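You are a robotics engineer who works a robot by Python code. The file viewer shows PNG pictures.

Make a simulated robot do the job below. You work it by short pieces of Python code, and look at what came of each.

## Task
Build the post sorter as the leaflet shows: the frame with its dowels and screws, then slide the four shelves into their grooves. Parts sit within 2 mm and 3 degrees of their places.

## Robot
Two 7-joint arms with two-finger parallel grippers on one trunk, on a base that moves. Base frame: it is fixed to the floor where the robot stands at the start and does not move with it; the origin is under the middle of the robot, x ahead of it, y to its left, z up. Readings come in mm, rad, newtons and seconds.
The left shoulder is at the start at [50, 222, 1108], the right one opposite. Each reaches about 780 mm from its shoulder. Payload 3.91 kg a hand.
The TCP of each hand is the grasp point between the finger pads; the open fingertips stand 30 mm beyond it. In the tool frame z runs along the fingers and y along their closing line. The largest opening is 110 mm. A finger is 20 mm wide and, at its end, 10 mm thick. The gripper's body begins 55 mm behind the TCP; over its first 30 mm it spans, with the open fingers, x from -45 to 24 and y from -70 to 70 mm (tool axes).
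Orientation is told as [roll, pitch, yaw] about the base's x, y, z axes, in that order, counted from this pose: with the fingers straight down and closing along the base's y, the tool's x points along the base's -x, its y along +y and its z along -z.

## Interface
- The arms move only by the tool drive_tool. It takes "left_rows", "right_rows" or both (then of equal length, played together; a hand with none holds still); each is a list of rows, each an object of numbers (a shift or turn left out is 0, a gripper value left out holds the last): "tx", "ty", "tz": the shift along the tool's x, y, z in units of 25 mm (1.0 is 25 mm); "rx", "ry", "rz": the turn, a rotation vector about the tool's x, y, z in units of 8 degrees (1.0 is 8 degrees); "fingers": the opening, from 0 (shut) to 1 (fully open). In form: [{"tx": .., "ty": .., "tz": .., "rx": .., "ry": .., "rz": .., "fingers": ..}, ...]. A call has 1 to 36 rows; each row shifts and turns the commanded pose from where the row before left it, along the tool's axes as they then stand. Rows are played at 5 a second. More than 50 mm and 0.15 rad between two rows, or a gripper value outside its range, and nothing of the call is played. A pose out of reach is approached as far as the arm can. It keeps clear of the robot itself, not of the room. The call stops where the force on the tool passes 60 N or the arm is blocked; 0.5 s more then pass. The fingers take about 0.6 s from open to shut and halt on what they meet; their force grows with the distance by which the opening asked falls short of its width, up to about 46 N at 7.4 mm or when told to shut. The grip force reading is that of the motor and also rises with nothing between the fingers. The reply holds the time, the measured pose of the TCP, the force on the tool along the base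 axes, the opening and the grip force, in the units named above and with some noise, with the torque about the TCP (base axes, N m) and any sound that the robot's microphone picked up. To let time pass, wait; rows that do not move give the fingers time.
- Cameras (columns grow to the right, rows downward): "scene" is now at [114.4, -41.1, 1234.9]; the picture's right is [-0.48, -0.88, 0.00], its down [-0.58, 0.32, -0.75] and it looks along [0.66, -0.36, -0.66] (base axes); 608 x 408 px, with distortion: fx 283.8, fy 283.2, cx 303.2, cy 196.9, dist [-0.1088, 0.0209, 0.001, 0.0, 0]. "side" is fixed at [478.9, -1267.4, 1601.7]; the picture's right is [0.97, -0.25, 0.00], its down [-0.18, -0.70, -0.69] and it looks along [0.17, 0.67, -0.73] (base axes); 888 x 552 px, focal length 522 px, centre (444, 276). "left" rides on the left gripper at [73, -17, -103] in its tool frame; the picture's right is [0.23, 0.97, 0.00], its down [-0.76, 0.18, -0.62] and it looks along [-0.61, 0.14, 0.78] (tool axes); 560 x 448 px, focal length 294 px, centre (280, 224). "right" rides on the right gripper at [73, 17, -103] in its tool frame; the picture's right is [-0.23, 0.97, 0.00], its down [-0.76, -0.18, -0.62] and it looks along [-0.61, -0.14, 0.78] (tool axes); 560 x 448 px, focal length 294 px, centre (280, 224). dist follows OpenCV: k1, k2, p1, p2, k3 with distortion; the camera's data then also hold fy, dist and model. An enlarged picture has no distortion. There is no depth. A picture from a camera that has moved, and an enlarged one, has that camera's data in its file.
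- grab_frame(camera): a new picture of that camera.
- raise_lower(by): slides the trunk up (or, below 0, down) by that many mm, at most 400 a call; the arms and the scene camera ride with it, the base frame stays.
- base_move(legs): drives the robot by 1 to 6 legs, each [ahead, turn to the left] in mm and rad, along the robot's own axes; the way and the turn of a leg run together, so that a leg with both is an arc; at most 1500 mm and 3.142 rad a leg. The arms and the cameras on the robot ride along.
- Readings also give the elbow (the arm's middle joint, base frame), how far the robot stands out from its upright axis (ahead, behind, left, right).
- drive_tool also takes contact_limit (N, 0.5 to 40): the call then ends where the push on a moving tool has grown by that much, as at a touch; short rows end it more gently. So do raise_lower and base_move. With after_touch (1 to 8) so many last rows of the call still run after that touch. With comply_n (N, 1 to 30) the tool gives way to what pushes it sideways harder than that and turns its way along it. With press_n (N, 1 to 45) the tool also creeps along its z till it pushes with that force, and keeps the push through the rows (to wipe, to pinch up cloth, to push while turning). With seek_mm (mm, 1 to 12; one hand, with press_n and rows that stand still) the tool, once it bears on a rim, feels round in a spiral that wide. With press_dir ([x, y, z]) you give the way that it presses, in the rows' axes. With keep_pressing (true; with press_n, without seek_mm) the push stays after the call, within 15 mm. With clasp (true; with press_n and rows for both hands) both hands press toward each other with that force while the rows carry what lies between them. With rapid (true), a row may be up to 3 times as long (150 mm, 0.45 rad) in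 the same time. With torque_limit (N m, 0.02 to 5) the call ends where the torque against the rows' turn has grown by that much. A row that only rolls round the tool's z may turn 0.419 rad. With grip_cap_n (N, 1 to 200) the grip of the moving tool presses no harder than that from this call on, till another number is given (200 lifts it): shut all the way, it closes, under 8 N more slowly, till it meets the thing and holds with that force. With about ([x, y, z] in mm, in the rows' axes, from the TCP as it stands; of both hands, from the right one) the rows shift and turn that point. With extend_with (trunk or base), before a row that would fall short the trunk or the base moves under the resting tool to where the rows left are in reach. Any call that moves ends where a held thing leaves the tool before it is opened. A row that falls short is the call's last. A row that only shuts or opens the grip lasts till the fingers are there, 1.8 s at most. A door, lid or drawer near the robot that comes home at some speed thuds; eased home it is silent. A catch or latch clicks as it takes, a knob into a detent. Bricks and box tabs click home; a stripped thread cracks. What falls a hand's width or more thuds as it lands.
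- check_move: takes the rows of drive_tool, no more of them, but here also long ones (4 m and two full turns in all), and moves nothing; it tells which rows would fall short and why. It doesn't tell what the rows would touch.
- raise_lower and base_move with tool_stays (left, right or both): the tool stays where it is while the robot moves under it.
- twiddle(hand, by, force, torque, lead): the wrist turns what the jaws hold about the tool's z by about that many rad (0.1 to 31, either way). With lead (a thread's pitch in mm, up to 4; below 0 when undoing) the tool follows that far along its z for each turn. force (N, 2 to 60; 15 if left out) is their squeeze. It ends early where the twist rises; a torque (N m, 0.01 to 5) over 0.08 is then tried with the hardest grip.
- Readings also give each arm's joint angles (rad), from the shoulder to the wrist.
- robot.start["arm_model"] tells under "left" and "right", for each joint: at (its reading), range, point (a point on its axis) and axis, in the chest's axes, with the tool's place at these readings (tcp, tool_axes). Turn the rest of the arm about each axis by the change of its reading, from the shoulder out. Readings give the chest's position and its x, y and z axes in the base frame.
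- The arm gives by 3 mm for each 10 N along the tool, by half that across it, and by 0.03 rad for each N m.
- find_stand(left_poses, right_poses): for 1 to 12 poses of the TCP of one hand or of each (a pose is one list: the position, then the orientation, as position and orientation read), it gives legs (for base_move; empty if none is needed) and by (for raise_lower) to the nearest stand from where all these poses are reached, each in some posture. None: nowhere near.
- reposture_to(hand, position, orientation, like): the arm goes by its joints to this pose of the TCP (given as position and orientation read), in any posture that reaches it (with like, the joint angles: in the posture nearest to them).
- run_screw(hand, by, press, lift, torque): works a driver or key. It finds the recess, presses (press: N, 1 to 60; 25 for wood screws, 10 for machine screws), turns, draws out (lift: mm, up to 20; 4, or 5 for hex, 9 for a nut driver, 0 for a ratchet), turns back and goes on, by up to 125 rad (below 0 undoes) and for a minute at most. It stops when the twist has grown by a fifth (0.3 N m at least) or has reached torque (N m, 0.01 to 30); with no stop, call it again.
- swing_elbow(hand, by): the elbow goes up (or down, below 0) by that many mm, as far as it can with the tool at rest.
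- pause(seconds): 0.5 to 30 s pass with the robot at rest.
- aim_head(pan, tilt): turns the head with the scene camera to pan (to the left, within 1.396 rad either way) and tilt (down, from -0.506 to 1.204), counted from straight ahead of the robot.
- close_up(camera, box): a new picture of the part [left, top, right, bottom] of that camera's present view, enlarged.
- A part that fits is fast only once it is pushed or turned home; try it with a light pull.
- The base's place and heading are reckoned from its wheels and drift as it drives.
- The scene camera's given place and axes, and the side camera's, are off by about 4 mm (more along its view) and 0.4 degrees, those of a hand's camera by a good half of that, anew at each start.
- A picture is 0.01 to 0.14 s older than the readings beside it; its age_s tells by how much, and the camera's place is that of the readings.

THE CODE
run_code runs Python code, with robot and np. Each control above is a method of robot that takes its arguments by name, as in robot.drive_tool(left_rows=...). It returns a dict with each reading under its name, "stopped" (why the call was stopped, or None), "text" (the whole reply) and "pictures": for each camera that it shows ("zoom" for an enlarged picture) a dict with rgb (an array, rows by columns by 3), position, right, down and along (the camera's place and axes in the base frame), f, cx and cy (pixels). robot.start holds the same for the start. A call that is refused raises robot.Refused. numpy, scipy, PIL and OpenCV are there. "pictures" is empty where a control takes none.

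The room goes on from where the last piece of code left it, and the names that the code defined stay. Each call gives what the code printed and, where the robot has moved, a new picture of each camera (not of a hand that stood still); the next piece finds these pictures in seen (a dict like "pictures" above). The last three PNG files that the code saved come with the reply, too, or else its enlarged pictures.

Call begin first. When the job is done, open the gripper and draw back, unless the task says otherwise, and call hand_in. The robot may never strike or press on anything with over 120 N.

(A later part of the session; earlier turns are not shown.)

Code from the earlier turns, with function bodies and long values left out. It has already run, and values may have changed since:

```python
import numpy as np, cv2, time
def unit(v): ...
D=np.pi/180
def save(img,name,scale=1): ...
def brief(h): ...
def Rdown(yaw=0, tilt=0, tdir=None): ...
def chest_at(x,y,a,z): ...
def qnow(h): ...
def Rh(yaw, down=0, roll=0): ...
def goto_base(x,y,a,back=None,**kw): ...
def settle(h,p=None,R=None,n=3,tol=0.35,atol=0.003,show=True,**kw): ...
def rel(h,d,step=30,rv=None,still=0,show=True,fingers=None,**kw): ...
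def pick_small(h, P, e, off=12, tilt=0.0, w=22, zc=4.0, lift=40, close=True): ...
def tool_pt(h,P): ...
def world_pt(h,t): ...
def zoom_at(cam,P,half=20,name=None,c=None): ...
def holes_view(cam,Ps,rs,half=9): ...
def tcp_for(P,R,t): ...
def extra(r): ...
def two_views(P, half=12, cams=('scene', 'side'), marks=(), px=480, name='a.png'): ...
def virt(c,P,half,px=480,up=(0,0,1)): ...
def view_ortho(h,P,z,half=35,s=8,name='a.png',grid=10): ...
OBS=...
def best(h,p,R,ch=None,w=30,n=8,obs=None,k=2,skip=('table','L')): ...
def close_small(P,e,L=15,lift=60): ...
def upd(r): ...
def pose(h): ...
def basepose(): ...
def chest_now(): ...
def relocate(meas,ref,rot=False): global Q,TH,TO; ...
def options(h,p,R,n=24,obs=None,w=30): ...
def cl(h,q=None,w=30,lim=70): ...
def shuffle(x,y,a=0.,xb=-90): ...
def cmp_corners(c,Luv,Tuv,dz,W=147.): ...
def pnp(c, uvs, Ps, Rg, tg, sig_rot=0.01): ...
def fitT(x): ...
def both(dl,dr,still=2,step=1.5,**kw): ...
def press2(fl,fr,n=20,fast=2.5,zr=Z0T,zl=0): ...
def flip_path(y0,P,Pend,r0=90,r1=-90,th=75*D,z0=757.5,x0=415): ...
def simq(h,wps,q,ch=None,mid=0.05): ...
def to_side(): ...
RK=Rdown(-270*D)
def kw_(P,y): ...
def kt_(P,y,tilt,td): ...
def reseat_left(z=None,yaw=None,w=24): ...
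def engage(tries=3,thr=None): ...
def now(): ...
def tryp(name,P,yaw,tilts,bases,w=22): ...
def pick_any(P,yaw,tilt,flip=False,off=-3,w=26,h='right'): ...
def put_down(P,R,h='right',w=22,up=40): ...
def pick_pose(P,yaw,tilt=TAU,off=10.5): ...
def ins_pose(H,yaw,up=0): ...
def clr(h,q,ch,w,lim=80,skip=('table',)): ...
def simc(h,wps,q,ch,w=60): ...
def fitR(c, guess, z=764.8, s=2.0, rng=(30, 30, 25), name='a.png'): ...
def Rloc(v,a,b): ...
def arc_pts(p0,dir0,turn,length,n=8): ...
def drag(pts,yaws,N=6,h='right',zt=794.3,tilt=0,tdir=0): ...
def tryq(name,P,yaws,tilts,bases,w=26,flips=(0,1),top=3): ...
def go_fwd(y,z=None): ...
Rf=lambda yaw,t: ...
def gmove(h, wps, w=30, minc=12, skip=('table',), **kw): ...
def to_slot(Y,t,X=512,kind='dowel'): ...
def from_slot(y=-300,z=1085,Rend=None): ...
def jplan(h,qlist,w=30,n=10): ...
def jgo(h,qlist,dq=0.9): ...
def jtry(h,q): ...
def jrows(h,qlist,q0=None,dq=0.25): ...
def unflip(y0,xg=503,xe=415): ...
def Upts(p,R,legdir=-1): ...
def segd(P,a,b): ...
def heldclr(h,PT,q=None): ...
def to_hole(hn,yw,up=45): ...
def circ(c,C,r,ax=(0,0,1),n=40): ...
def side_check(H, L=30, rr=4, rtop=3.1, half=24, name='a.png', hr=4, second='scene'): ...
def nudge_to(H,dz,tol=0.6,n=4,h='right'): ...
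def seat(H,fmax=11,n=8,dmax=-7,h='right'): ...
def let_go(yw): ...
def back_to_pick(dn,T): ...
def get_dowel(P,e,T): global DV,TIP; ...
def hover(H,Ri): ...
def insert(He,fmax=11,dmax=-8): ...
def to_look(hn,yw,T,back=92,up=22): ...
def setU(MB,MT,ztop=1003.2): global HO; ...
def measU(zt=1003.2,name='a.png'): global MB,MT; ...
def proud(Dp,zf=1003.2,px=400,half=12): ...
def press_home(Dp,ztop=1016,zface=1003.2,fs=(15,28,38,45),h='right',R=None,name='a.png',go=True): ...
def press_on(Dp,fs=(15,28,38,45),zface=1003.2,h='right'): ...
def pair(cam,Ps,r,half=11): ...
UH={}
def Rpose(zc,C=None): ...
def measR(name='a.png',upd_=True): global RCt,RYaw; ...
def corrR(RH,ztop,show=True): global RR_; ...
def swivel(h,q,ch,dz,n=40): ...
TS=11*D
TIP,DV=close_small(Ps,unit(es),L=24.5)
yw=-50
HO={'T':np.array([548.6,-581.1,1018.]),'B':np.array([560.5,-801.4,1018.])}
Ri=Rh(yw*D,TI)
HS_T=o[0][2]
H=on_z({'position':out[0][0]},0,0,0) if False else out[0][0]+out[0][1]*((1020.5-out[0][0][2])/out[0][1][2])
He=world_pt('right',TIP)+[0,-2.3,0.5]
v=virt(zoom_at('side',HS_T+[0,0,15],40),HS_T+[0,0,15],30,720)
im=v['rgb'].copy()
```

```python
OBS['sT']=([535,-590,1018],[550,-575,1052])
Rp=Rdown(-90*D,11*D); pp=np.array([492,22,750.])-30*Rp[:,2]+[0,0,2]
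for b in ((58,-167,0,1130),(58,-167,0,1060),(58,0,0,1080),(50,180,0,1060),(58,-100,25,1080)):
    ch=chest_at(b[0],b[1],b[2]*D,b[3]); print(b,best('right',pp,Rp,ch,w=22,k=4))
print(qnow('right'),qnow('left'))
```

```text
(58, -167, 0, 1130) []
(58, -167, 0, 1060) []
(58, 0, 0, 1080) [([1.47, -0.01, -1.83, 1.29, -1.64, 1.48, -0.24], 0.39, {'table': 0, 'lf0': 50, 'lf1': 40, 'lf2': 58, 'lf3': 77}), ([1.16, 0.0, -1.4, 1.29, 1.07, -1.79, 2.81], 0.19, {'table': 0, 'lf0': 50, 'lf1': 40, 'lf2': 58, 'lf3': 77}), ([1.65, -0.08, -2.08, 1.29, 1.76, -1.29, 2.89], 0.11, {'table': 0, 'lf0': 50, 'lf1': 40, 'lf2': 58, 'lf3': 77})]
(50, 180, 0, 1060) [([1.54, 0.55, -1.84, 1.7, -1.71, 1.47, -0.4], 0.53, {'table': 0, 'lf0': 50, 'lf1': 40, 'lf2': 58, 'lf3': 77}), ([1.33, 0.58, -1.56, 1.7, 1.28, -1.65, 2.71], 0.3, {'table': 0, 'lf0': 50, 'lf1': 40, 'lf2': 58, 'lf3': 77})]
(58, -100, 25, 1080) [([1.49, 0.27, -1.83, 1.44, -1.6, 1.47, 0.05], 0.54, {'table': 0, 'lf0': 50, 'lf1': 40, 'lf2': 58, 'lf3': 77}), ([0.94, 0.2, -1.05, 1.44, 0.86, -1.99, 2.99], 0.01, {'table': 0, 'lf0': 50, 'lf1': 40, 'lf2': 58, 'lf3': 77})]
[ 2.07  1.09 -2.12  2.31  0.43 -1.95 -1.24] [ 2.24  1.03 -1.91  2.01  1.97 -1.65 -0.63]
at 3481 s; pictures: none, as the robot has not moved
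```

```python
wps=[([480,-420,1105],Rh(-20*D,40*D,0)),([460,-310,1020],Rh(0,60*D,90*D)),([450,-290,960],Rdown(0,15*D))]
gmove('right',wps,w=22,astep=0.13)
r=goto_base(52,235,0,back=False); print(extra(r))
r=upd(robot.raise_lower(by=1075-chest_now()[0][2])); print(chest_now()[0],pose('right')[0],pose('left')[0])
```

```text
right p=[449.6, -289.6, 958.6] z=[0.256, -0.003, -0.967] x=[-0.967, 0.001, -0.256] F=[-0.1, -0.4, 0.1] T=[-0.02, 0.03, 0.01] w=21.5 g=0.1 [ 1.68  0.73 -1.64  2.17  1.38 -1.5   1.46] {}
legs [[0.0, 1.576], [402.533, 0.0], [0.0, -1.586]]
stopped None base [ 52.25 242.94   0.03]
[]
[  48.01  240.48 1077.4 ] [444.36 127.46 905.  ] [ 412.04  499.81 1021.1 ]
at 3500 s; pictures: scene, right, left, side
```

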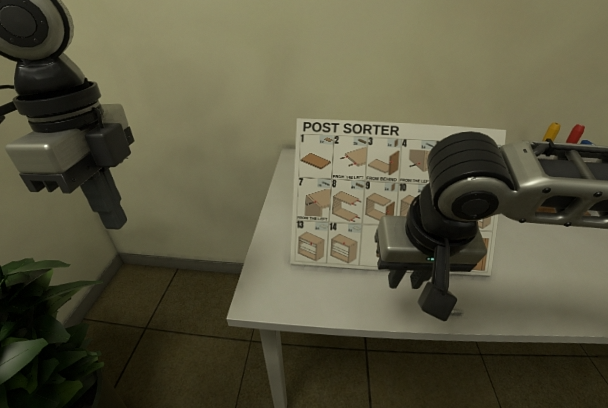

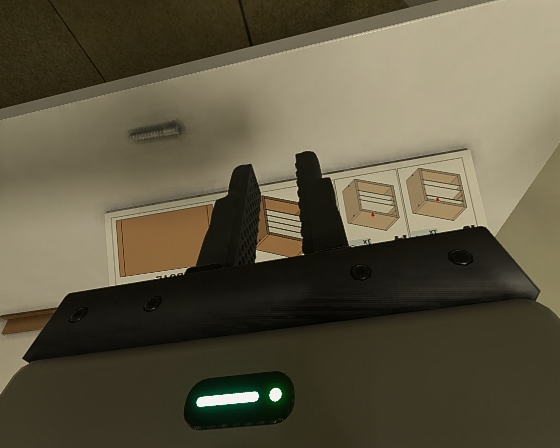

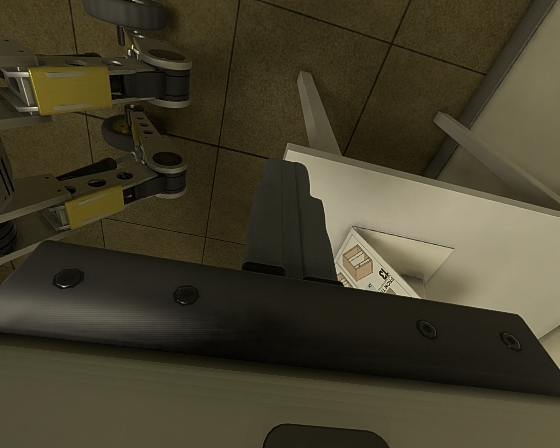

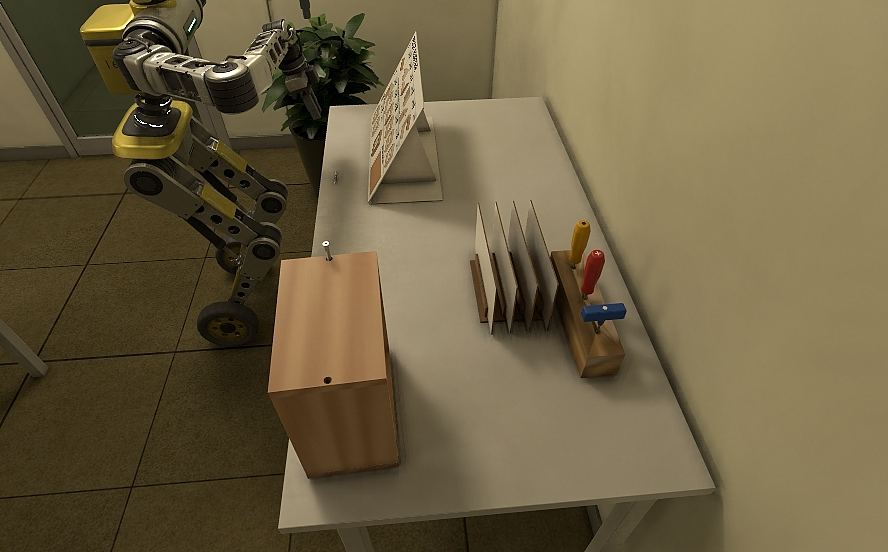

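```python
wps=[([470,70,880],Rdown(-45*D,14*D)),([495,42,835],Rdown(-90*D,14*D))]
simc('right',wps,qnow('right'),chest_now(),w=22)
gmove('right',wps,w=22,astep=0.13)
c,im,f_=view_ortho('right',[492,12],753.7,half=40,s=8,name='a.png')
```

```text
[470  70 880] [ 1.72  0.77 -1.79  2.03  1.4  -1.54  2.09] 0.0 0.36 {} elb [ 336. -166. 1107.]
  [495  42 835] [ 1.6   0.72 -1.79  1.78  1.43 -1.58  2.68] 0.0 0.33 {'leaf': 62} elb [ 347. -154. 1080.]
right p=[494.2, 42.3, 835.8] z=[-0.002, -0.243, -0.97] x=[-0.005, 0.97, -0.243] F=[0.7, 0.2, 0.1] T=[-0.02, -0.01, 0.0] w=21.5 g=0.1 [ 1.52  0.73 -1.68  1.78  1.39 -1.65  2.66] {'leaf': 63}
at 3503 s; pictures: scene, right, side, a.png
```

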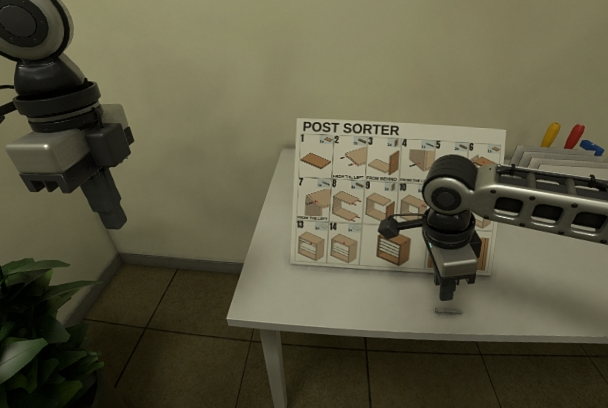

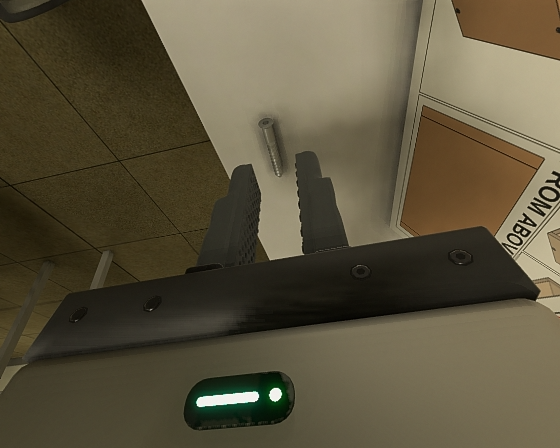

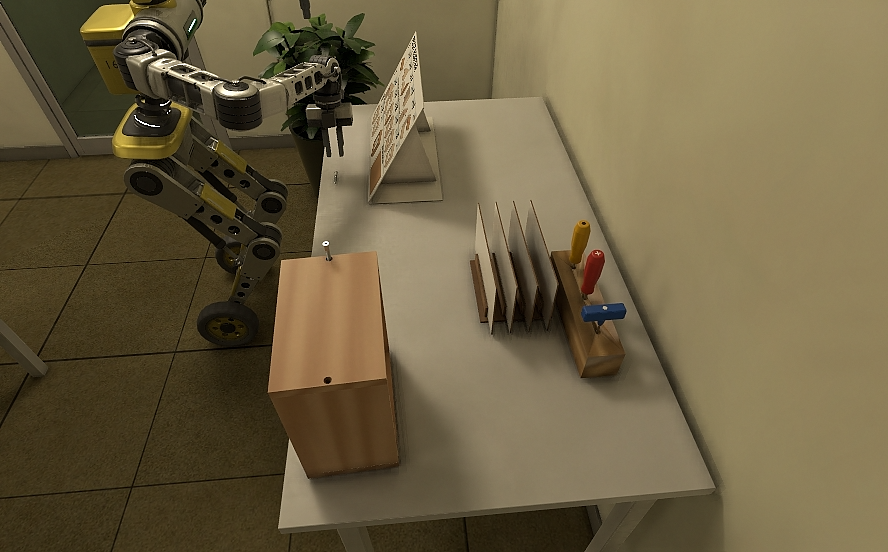

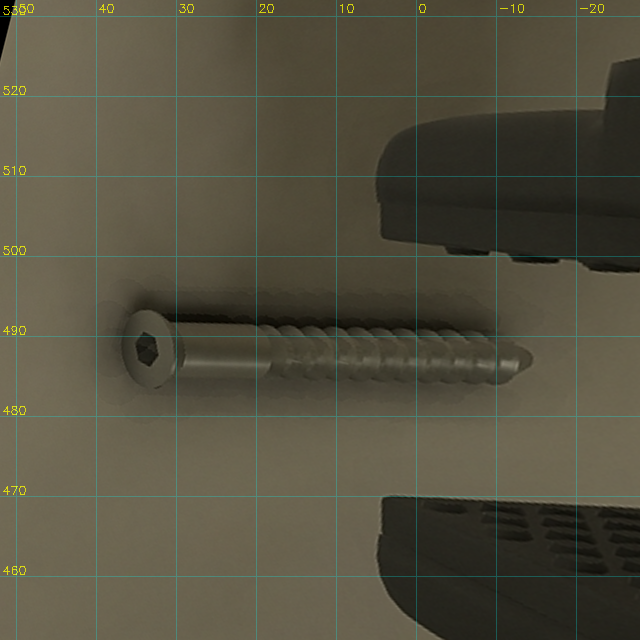

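```python
Ps=np.array([487.7,9.6,753.6]); a=-91.6*D; es=np.array([np.cos(a),np.sin(a),-0.03]); 
R=pick_small('right',Ps,unit(es*[1,1,0]),off=9.5,tilt=TS)
print(np.round(tool_pt('right',Ps),1))
TIP,DV=close_small(Ps,unit(es),L=25)
```

```text
settled 2 err [-0.51 -0.71 -0.44] 0.0054
STOP stopped in row 8 (right hand): the force on the tool changed by as much as was asked; the commanded pose now lies on the row's line, as far along as the tool got
right p=[489.3, 25.1, 782.2] z=[-0.004, -0.188, -0.982] x=[0.023, 0.982, -0.188] F=[-0.2, -0.1, 1.0] T=[0.04, 0.03, -0.04] w=21.5 g=0.1
[-9.9 -1.2 31. ]
right p=[487.1, 26.0, 781.1] z=[-0.004, -0.188, -0.982] x=[0.023, 0.982, -0.188] F=[-1.2, 1.0, 0.4] T=[-0.02, -0.02, 0.0] w=5.5 g=46.4
right p=[488.7, 25.2, 842.2] z=[-0.004, -0.188, -0.982] x=[0.023, 0.982, -0.188] F=[0.1, 0.2, -0.4] T=[-0.0, -0.03, -0.01] w=5.5 g=45.6
centre [-9.9  0.  31. ] dir [-0.98  0.    0.22] tip [-34.3   0.   36.4]
at 3511 s; pictures: scene, right, side, a.png, b.png
```

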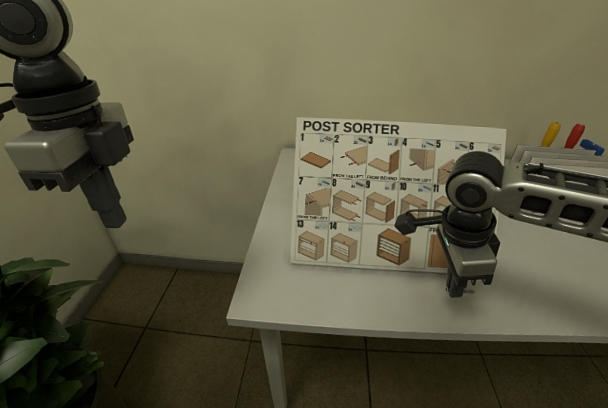

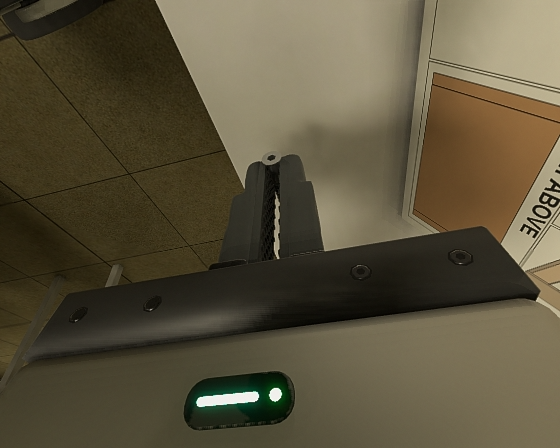

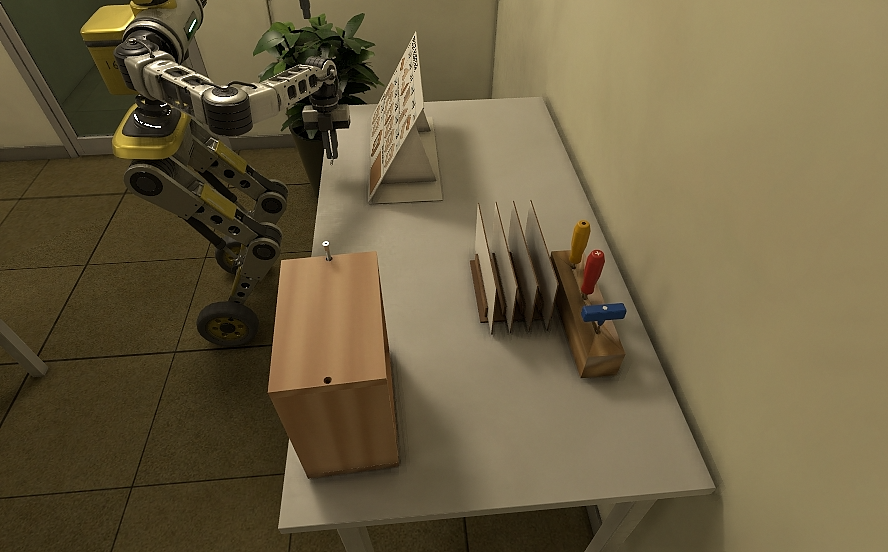

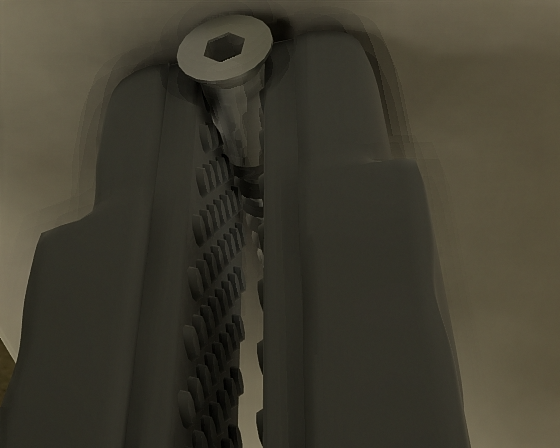

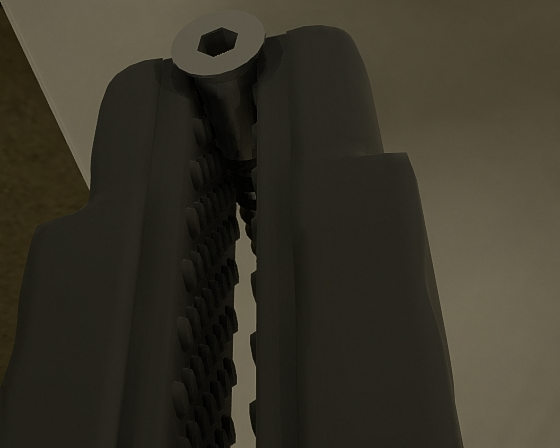

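```python
TI=np.arcsin(DV[2]); yw=10; Ri=Rh(yw*D,TI)
gmove('right',[([470,70,900],Rdown(-45*D,14*D)),([450,60,960],Rdown(0,18*D)),([450,40,1030],Rh(0,60*D,90*D))],w=6,astep=0.13)
r=upd(robot.raise_lower(by=1190-chest_now()[0][2])); print(chest_now()[0],pose('right')[0],pose('left')[0])
for b in ((0,-560,0,1190),(-30,-600,0,1190),(-30,-600,0,1217)):
    ch=chest_at(b[0],b[1],b[2]*D,b[3]); print(b)
    p,R=pose('right'); x0,y0,a0=basepose(); q=qnow('right')
    bb=-np.array([np.cos(yw*D),np.sin(yw*D),0]); pl=tcp_for(HO['B']+bb*92+[0,0,32],Ri,TIP)
    simc('right',[([440,-800,1130],Rh(0,42*D,0)),(pl,Ri),(tcp_for(HO['B']+[0,0,20],Ri,TIP),Ri),(tcp_for(HO['B']-[0,0,15],Ri,TIP),Ri)],q,ch,w=6)
```

```text
right p=[448.5, 39.0, 1031.1] z=[0.503, -0.003, -0.864] x=[-0.001, -1.0, 0.003] F=[0.2, 0.2, 0.6] T=[-0.0, -0.03, -0.02] w=5.5 g=46.0 [ 1.92  1.08 -1.46  2.3   1.47 -1.61 -0.32] {}
[  48.67  240.19 1185.1 ] [ 449.63   38.55 1143.6 ] [ 411.19  499.46 1133.8 ]
(0, -560, 0, 1190)
  [ 440 -800 1130] [ 1.91  1.22 -1.66  2.37  1.04 -1.32 -1.92] 0.0 0.14 {} elb [  165. -1055.  1229.]
  [ 442. -822. 1091.] [ 1.45  1.52 -1.72  2.48 -0.07 -0.79 -1.56] 0.0 0.02 {'B': 75, 'U': 58} elb [   84. -1078.  1183.]
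  [ 533. -806. 1079.] [ 1.44  1.23 -1.68  2.15 -0.03 -0.75 -1.56] 0.0 0.19 {'B': 48, 'U': 30} elb [  167. -1056.  1173.]
  [ 533. -806. 1044.] [ 1.32  1.2  -1.67  2.11 -0.18 -0.75 -1.46] 0.0 0.4 {'B': 18, 'U': 2} elb [  172. -1052.  1157.]
(-30, -600, 0, 1190)
  [ 440 -800 1130] [ 1.91  1.02 -1.69  2.25  1.01 -1.34 -1.82] 0.0 0.22 {} elb [  184. -1065.  1245.]
  [ 442. -822. 1091.] [ 1.46  1.29 -1.71  2.4  -0.03 -0.94 -1.56] 0.0 0.11 {'B': 72, 'U': 55} elb [  121. -1103.  1176.]
  [ 533. -806. 1079.] [ 1.45  1.05 -1.67  2.05  0.01 -0.83 -1.56] 0.0 0.28 {'B': 48, 'U': 31} elb [  184. -1070.  1168.]
  [ 533. -806. 1044.] [ 1.34  1.03 -1.66  2.02 -0.13 -0.82 -1.49] 0.0 0.5 {'B': 20, 'U': 3} elb [  185. -1067.  1149.]
(-30, -600, 0, 1217)
  [ 440 -800 1130] [ 1.83  1.02 -1.7   2.27  0.92 -1.32 -1.78] 0.0 0.21 {} elb [  188. -1065.  1259.]
  [ 442. -822. 1091.] [ 1.36  1.28 -1.71  2.38 -0.16 -0.94 -1.49] 0.0 0.12 {'B': 75, 'U': 58} elb [  121. -1102.  1193.]
  [ 533. -806. 1079.] [ 1.37  1.03 -1.67  2.02 -0.1  -0.82 -1.51] 0.0 0.3 {'B': 47, 'U': 30} elb [  187. -1067.  1181.]
  [ 533. -806. 1044.] [ 1.26  1.01 -1.66  1.98 -0.23 -0.81 -1.43] 0.0 0.54 {'B': 19, 'U': 4} elb [  186. -1064.  1162.]
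at 3520 s; pictures: scene, right, left, side
```

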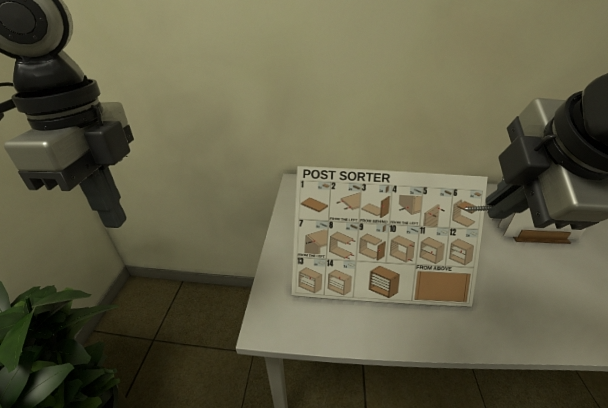

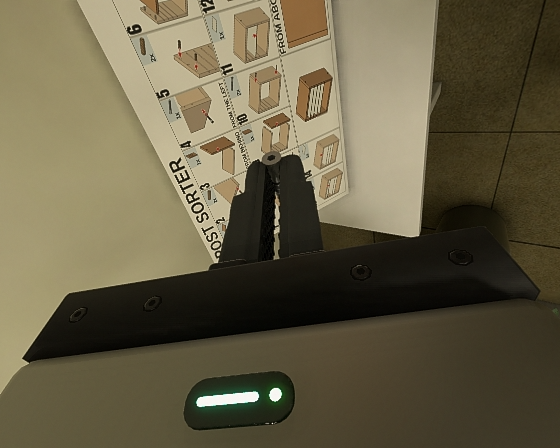

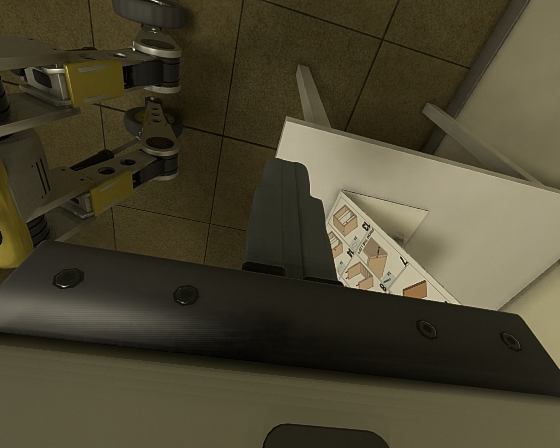

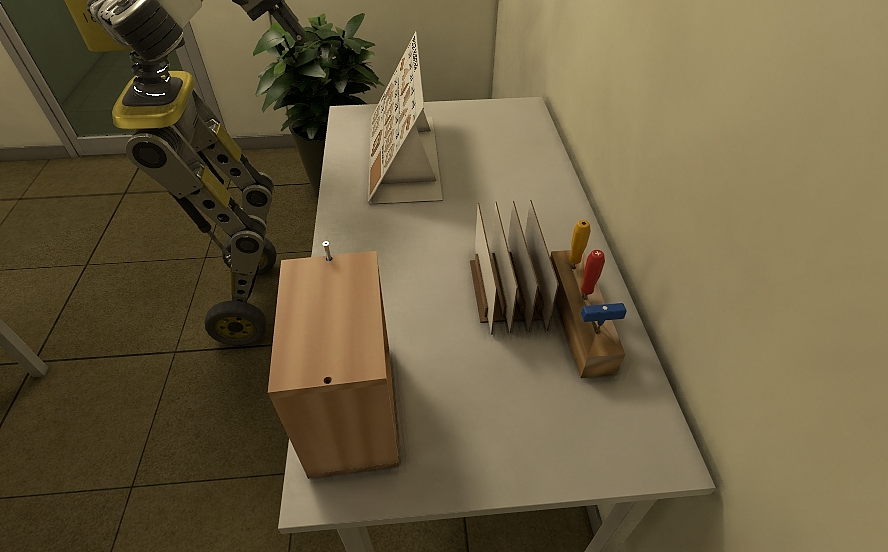

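```python
r=goto_base(-30,-600,0,back=False); print(extra(r))
out,im=holes_view('scene',[np.r_[UH['scene'][0][:2],1018]],[5],half=25); save(im,'c.png'); print(brief('right'))
```

```text
legs [[0.0, -1.7], [846.943, 0.0], [0.0, 1.668]]
stopped None base [ -23.79 -602.39    0.01]
[]
   scene [ 563.29 -805.25 1018.  ] 5.4 0.038
right p=[374.9, -808.1, 1144.4] z=[0.504, -0.004, -0.864] x=[-0.01, -1.0, -0.001] F=[0.4, 0.1, -0.6] T=[0.01, -0.03, -0.02] w=5.5 g=45.9
at 3532 s; pictures: scene, right, left, side, c.png
```

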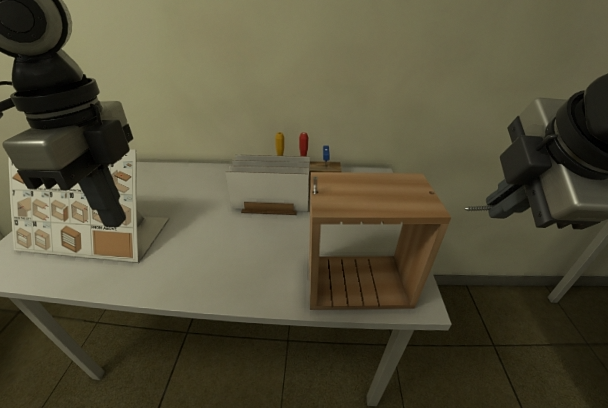

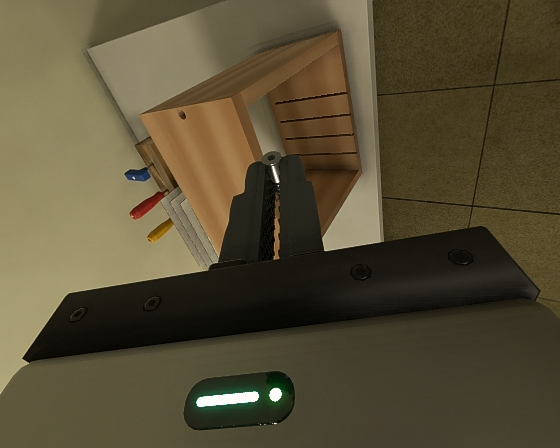

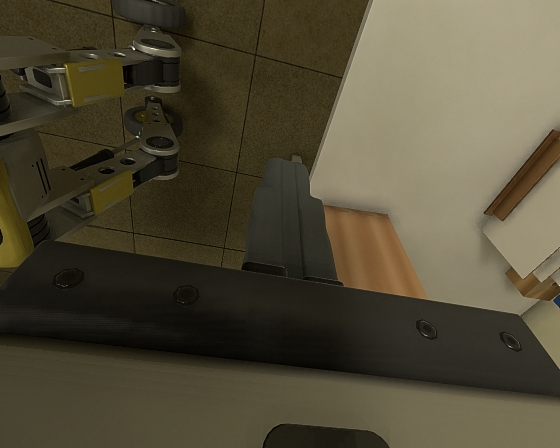

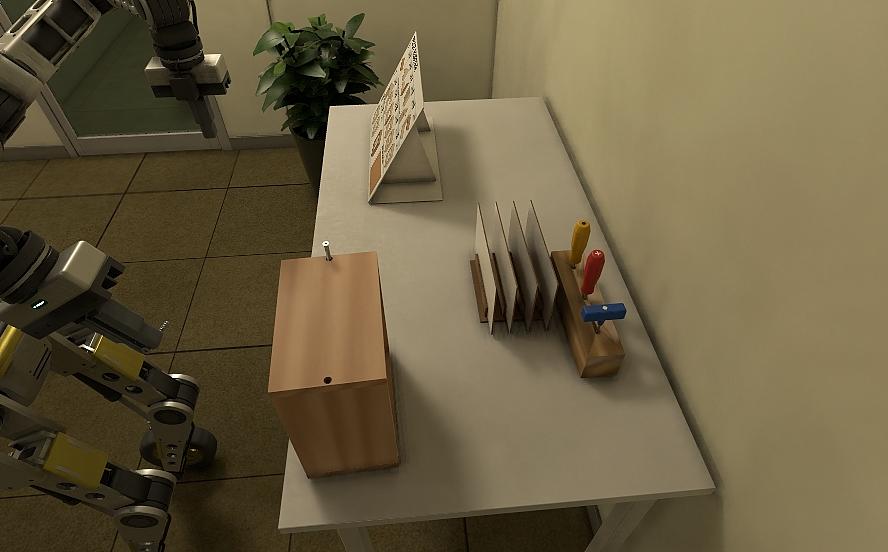

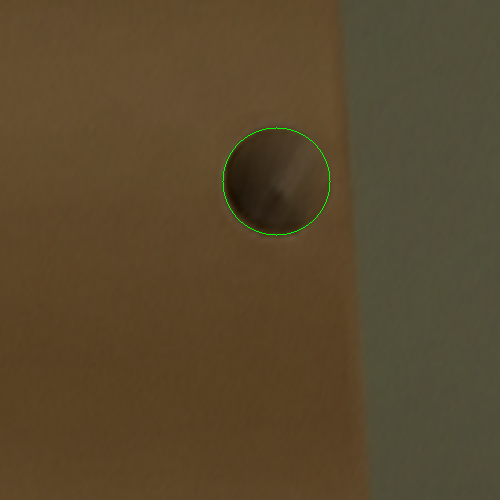

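```python
relocate(out[0][2][:2],UH['scene'][0][:2]); upd(robot.pause(seconds=0.5))
bb=-np.array([np.cos(yw*D),np.sin(yw*D),0]); pl=tcp_for(HO['B']+bb*92+[0,0,30]+[0,-8,0],Ri,TIP)
gmove('right',[([430,-810,1135],Rh(0,42*D,0)),(pl,Ri)],w=6,astep=0.13)
out,im=holes_view('right',[HO['B']],[5],half=12); 
o,im2=holes_view('scene',[HO['B']],[5],half=12); HSC=o[0][2]
o,im3=holes_view('side',[HO['B']],[5],half=12); HS_B=o[0][2]
save(np.hstack([im,im2,im3]),'c.png')
```

```text
angle 0.0
shift [-6.9  2.6] TO [-35.7  -9.2   0. ] base [ -30.69 -599.79    0.01]
right p=[442.1, -831.0, 1089.4] z=[0.961, 0.171, -0.218] x=[0.215, 0.039, 0.976] F=[0.1, -0.3, -0.6] T=[-0.0, -0.03, 0.02] w=5.5 g=46.3 [ 1.56  1.37 -1.8   2.41 -0.04 -0.87 -1.54] {'B': 73, 'U': 55}
   right [ 559.6 -800.2 1018. ] 4.8 0.02
   scene [ 556.4 -802.7 1018. ] 5.4 0.037
   side [ 561.2 -805.3 1018. ] 5.4 0.05
at 3537 s; pictures: scene, right, side, c.png
```

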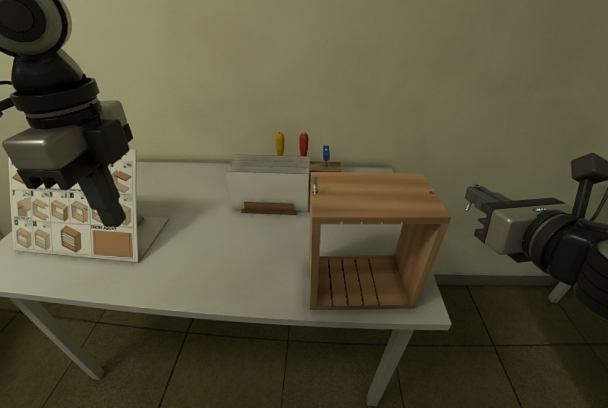

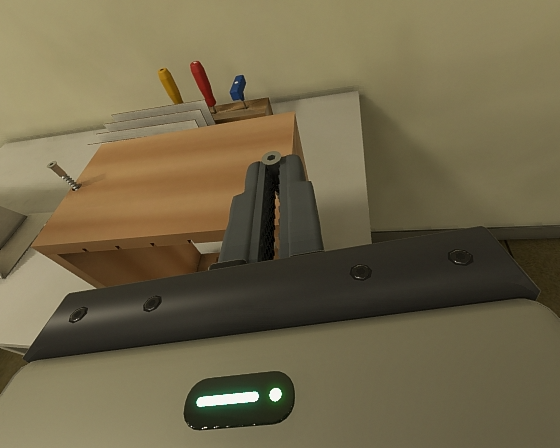

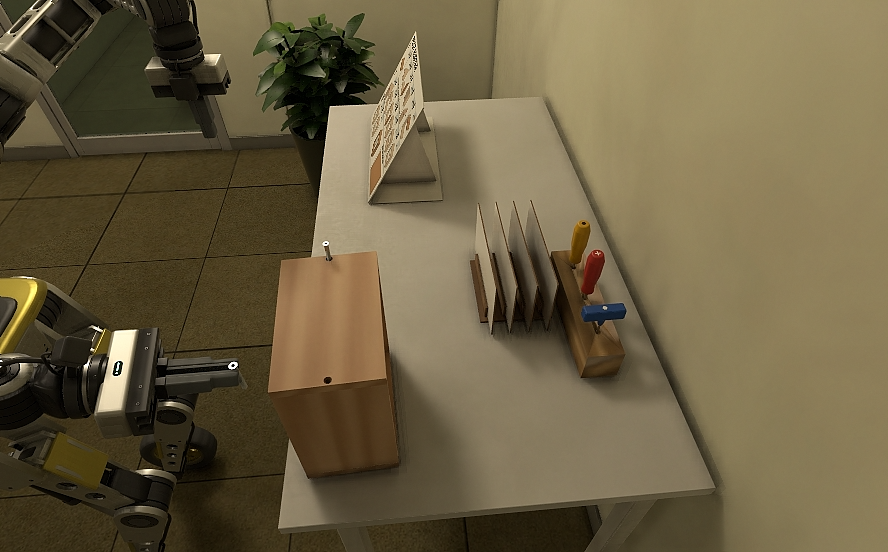

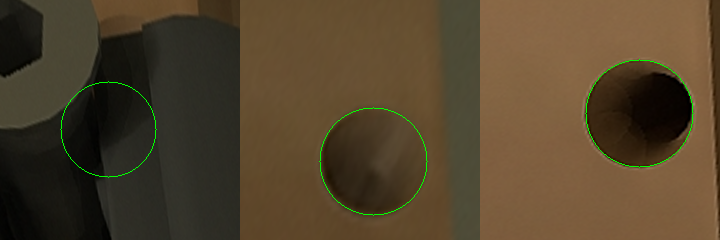

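```python
H=np.array([559.,-801.4,1020.5])
def chk2(H,Hc,L=49,half=34,name='a.png',px=680):
    dz=world_pt('right',TIP)[2]-H[2]; ims=[]
    for cam,Hs_ in Hc.items():
        c=zoom_at(cam,Hs_+[0,0,dz+L/2],half*1.3); v=virt(c,Hs_+[0,0,dz+L/2-3],half,px); im=v['rgb'].copy()
        for C,r,col in ((Hs_,5.4,(0,255,0)),(Hs_+[0,0,dz+3],3,(0,255,255)),(Hs_+[0,0,dz+L],4.9,(255,0,255))):
            for u in circ(v,C,r,n=24): cv2.circle(im,(int(u[0]),int(u[1])),1,col,-1)
        ims.append(im)
    save(np.hstack(ims),name); print('tip-hole (arm)',np.round(world_pt('right',TIP)-H,2),'px/mm',px/2/half)
hover(H,Ri)
HC={'side':HS_B,'scene':HSC}; chk2(H,HC)
```

```text
right p=[530.5, -806.3, 1090.8] z=[0.961, 0.169, -0.218] x=[0.215, 0.039, 0.976] F=[-0.7, -0.3, 0.8] T=[0.0, 0.0, 0.04] w=5.5 g=45.8 [ 1.54  1.09 -1.76  2.08  0.02 -0.82 -1.53] {'B': 58, 'U': 41}
settled 1 err [-1.34  0.27 -0.68] 0.0083
{'B': 38, 'U': 20}
tip-hole (arm) [1.32 0.11 6.72] px/mm 10.0
at 3541 s; pictures: scene, right, side, a.png
```

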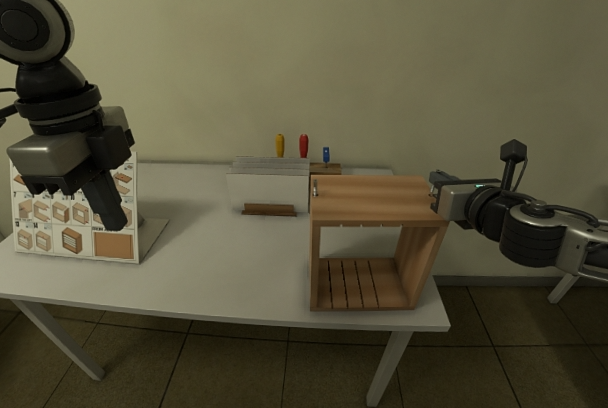

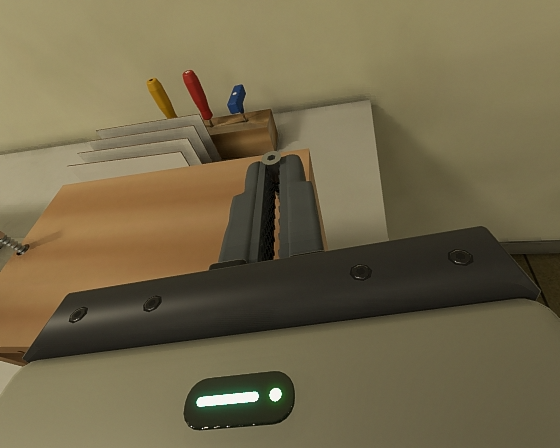

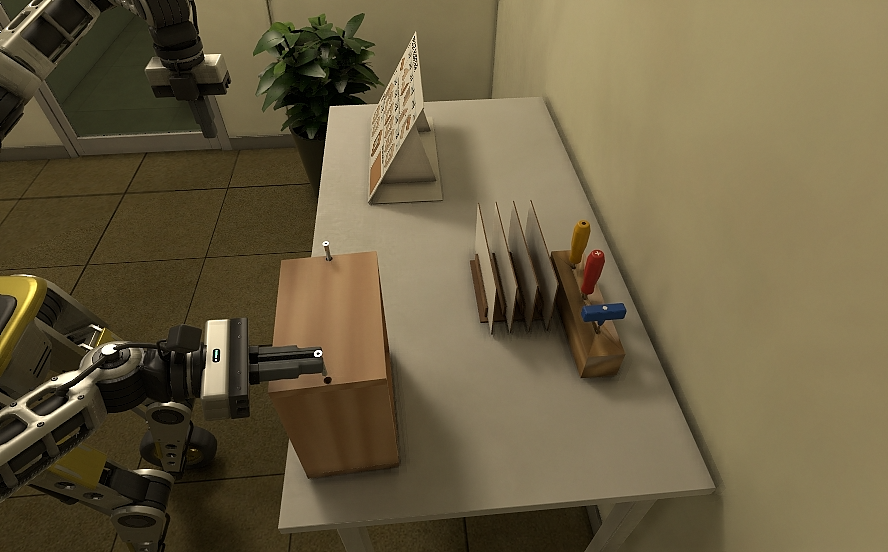

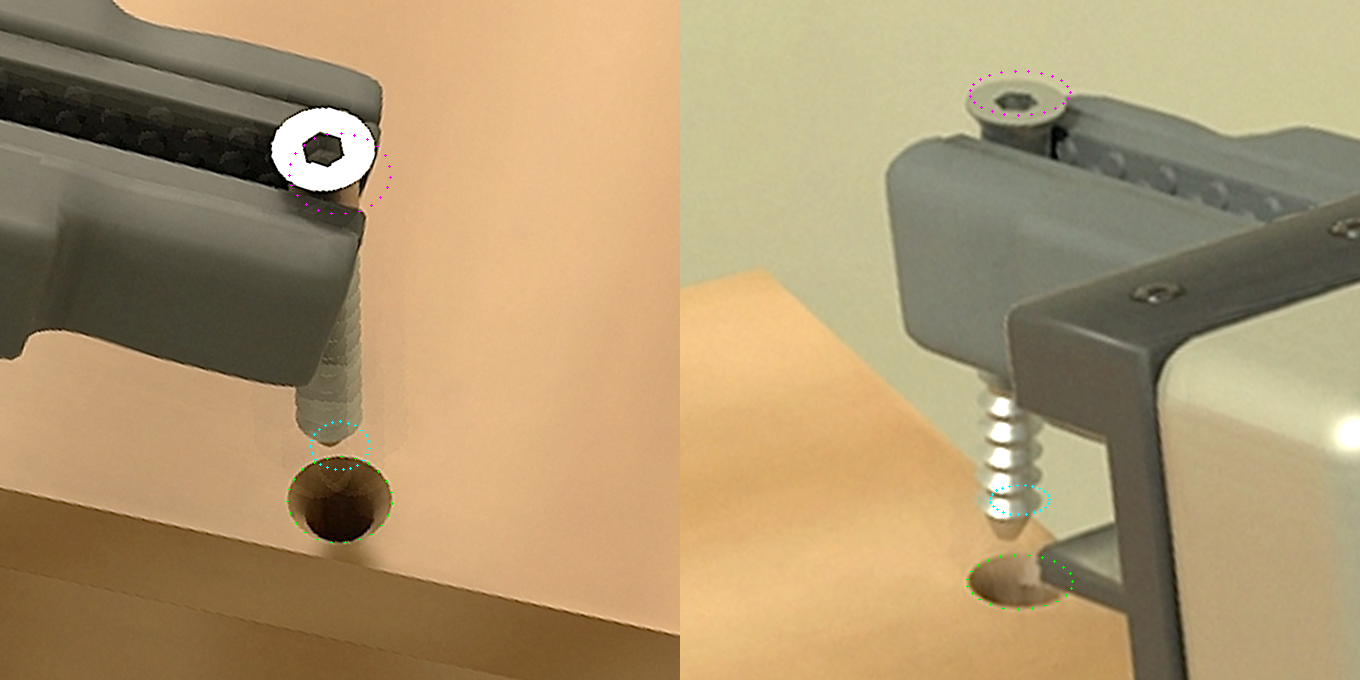

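```python
He=world_pt('right',TIP)+[1.1,-1.9,0]; He[2]=H[2]-0.3
settle('right',tcp_for(He+[0,0,2.5],Ri,TIP),Ri,n=3,tol=0.6,atol=0.01)
e=insert(He)
chk2(H,HC); print(cl('right',w=6))
```

```text
settled 2 err [ 0.4   0.09 -0.38] 0.0088
start [-0.1 -0.1  3.1]
touch [ 0.3  0.  -6.1] [-0.4 -0.6  0.5]
tip-hole (arm) [ 2.73 -1.76 -6.43] px/mm 10.0
{'B': 26, 'U': 7}
at 3546 s; pictures: scene, right, side, a.png
```

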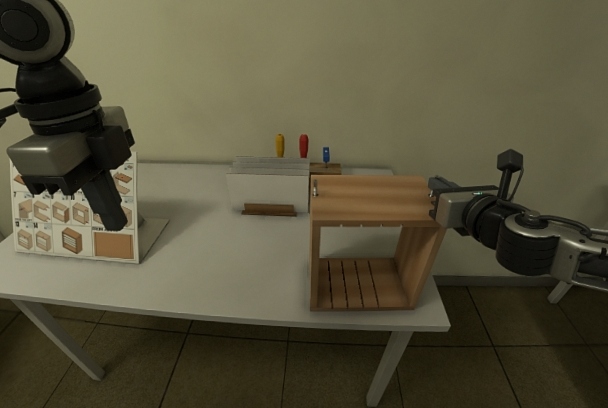

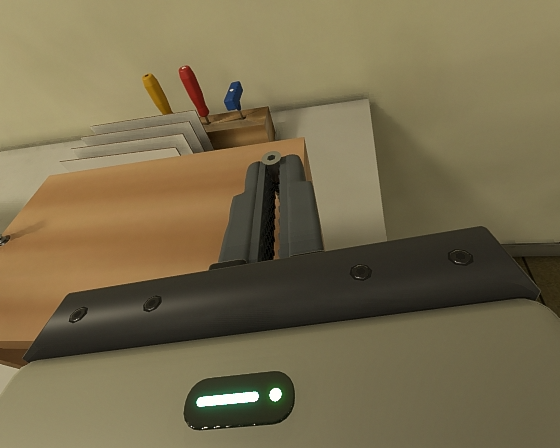

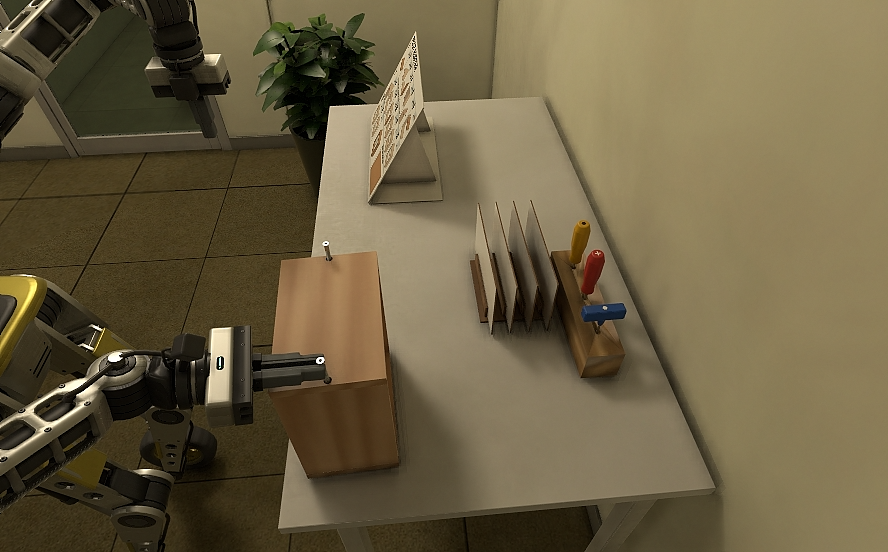

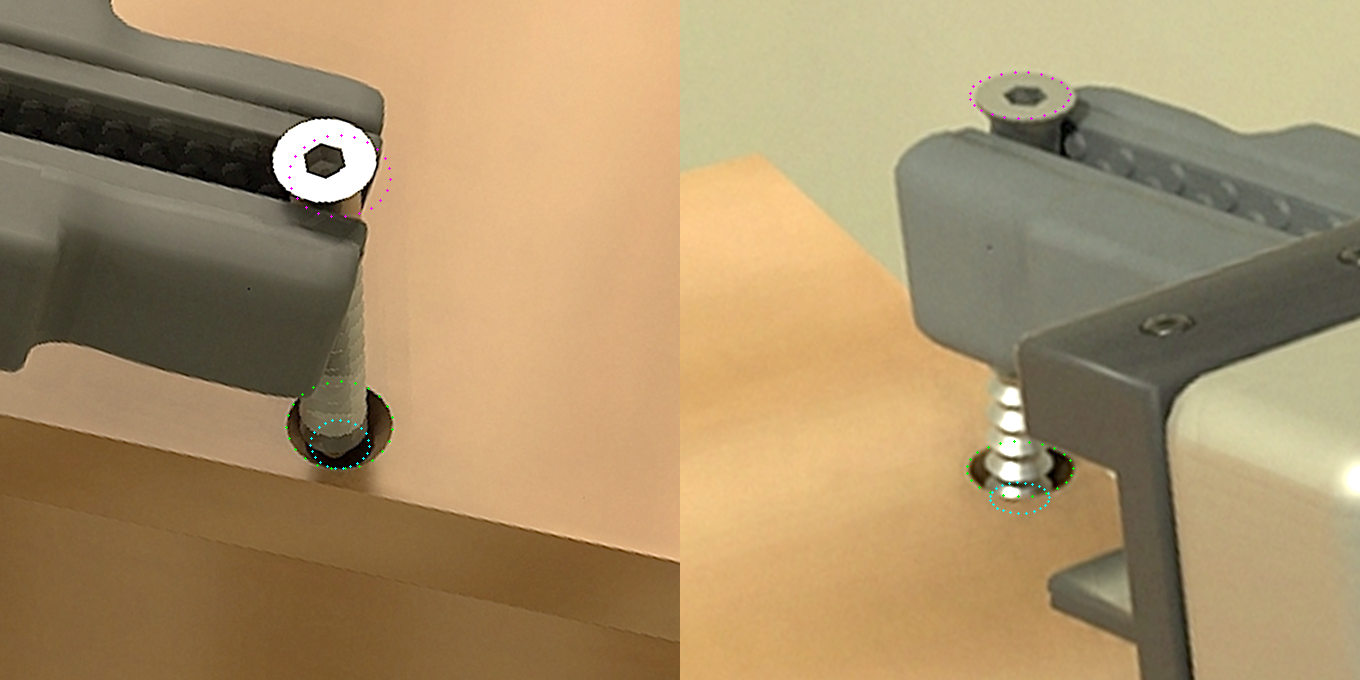

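```python
r=rel('right',[1.0,0,-11.5],step=1.0,contact_limit=4,comply_n=1.5); print(np.round(world_pt('right',TIP)-He,1))
chk2(H,HC)
```

```text
right p=[533.9, -808.0, 1043.6] z=[0.962, 0.172, -0.21] x=[0.207, 0.039, 0.978] F=[-0.8, -0.9, 1.3] T=[-0.05, -0.03, 0.01] w=5.5 g=45.5
[  0.5   0.2 -17.8]
tip-hole (arm) [  2.88  -1.61 -18.11] px/mm 10.0
at 3548 s; pictures: scene, right, side, a.png
```

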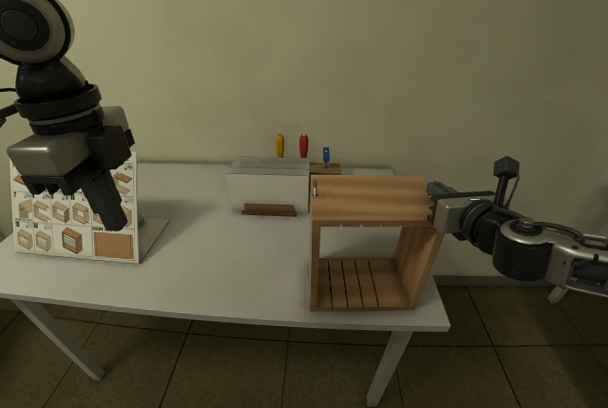

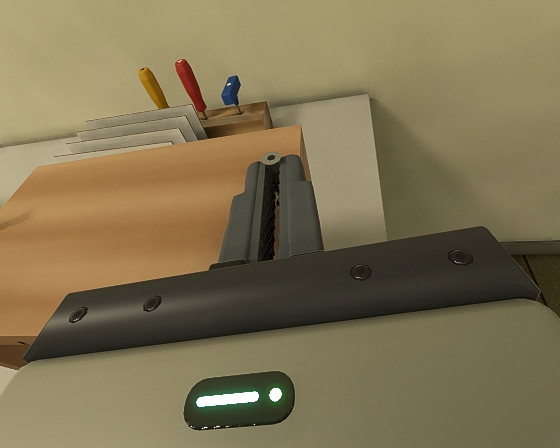

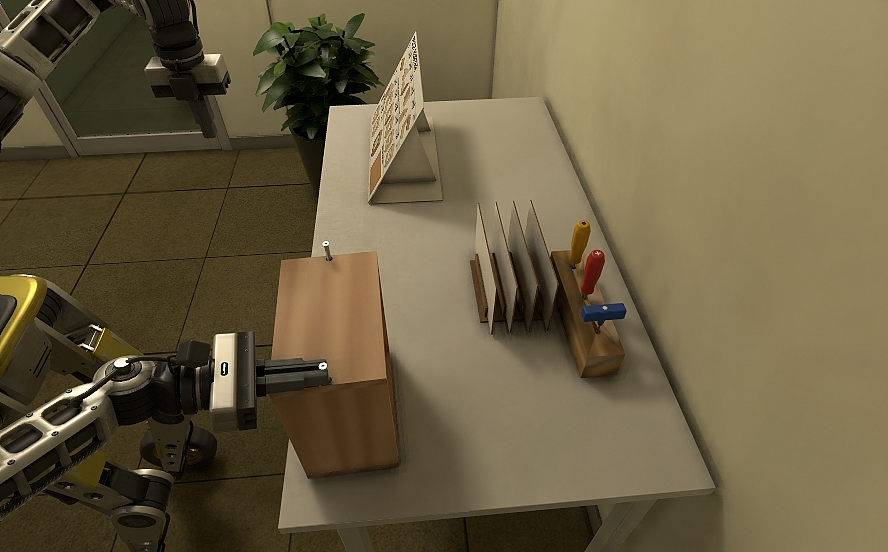

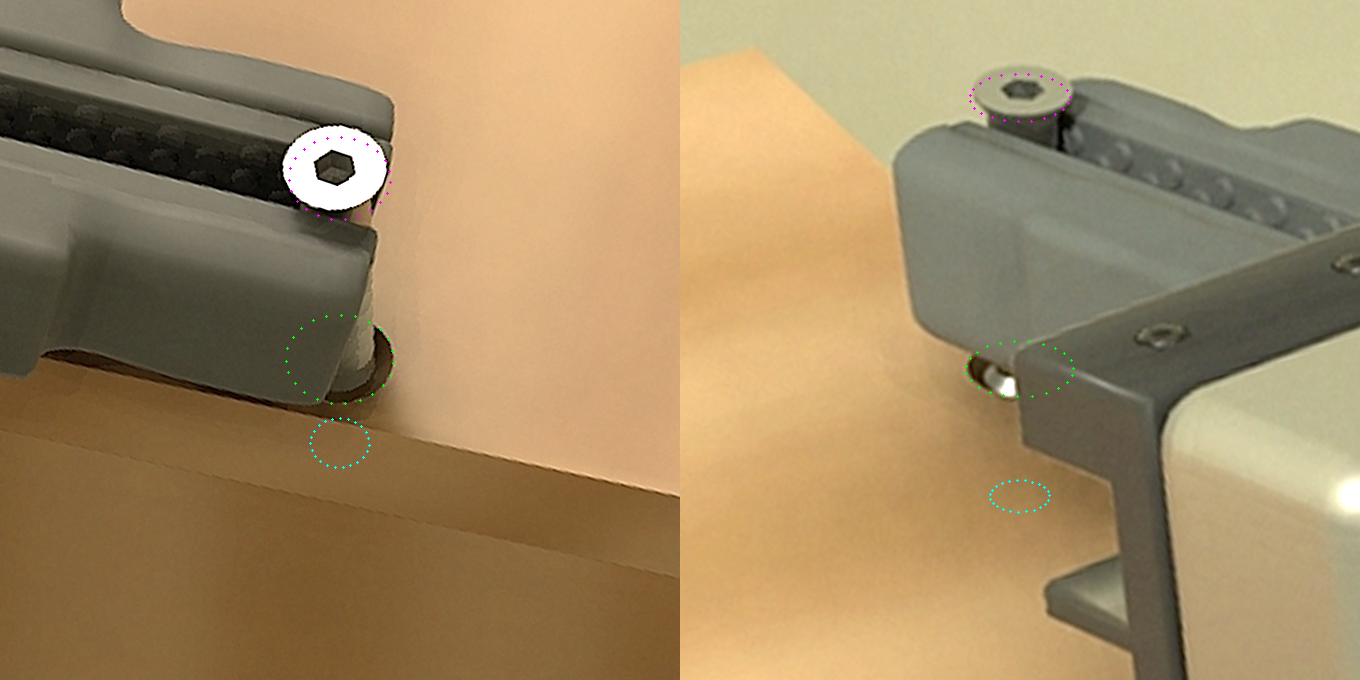

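```python
let_go(yw)
OBS['sB']=([552,-810,1018],[568,-794,1052]); OBS['sT']=([538,-590,1018],[556,-573,1052])
gmove('right',[([450,-830,1140],Rh(0,40*D,0)),([380,-850,1150],Rh(0,70*D,45*D))],w=22,astep=0.13)
two_views(HS_B+[0,0,15],30,cams=('side','scene'),px=400)
print(RK if 'RK' in globals() else None)
```

```text
right p=[380.1, -848.6, 1149.8] z=[0.342, -0.008, -0.94] x=[0.66, -0.71, 0.246] F=[0.0, 0.5, -0.1] T=[0.01, -0.03, 0.01] w=21.7 g=0.1 [ 1.99  1.14 -1.54  2.11  1.63 -1.64 -1.37] {}
[[ 0. -1.  0.]
 [-1. -0.  0.]
 [ 0.  0. -1.]]
at 3556 s; pictures: scene, right, side, a.png
```

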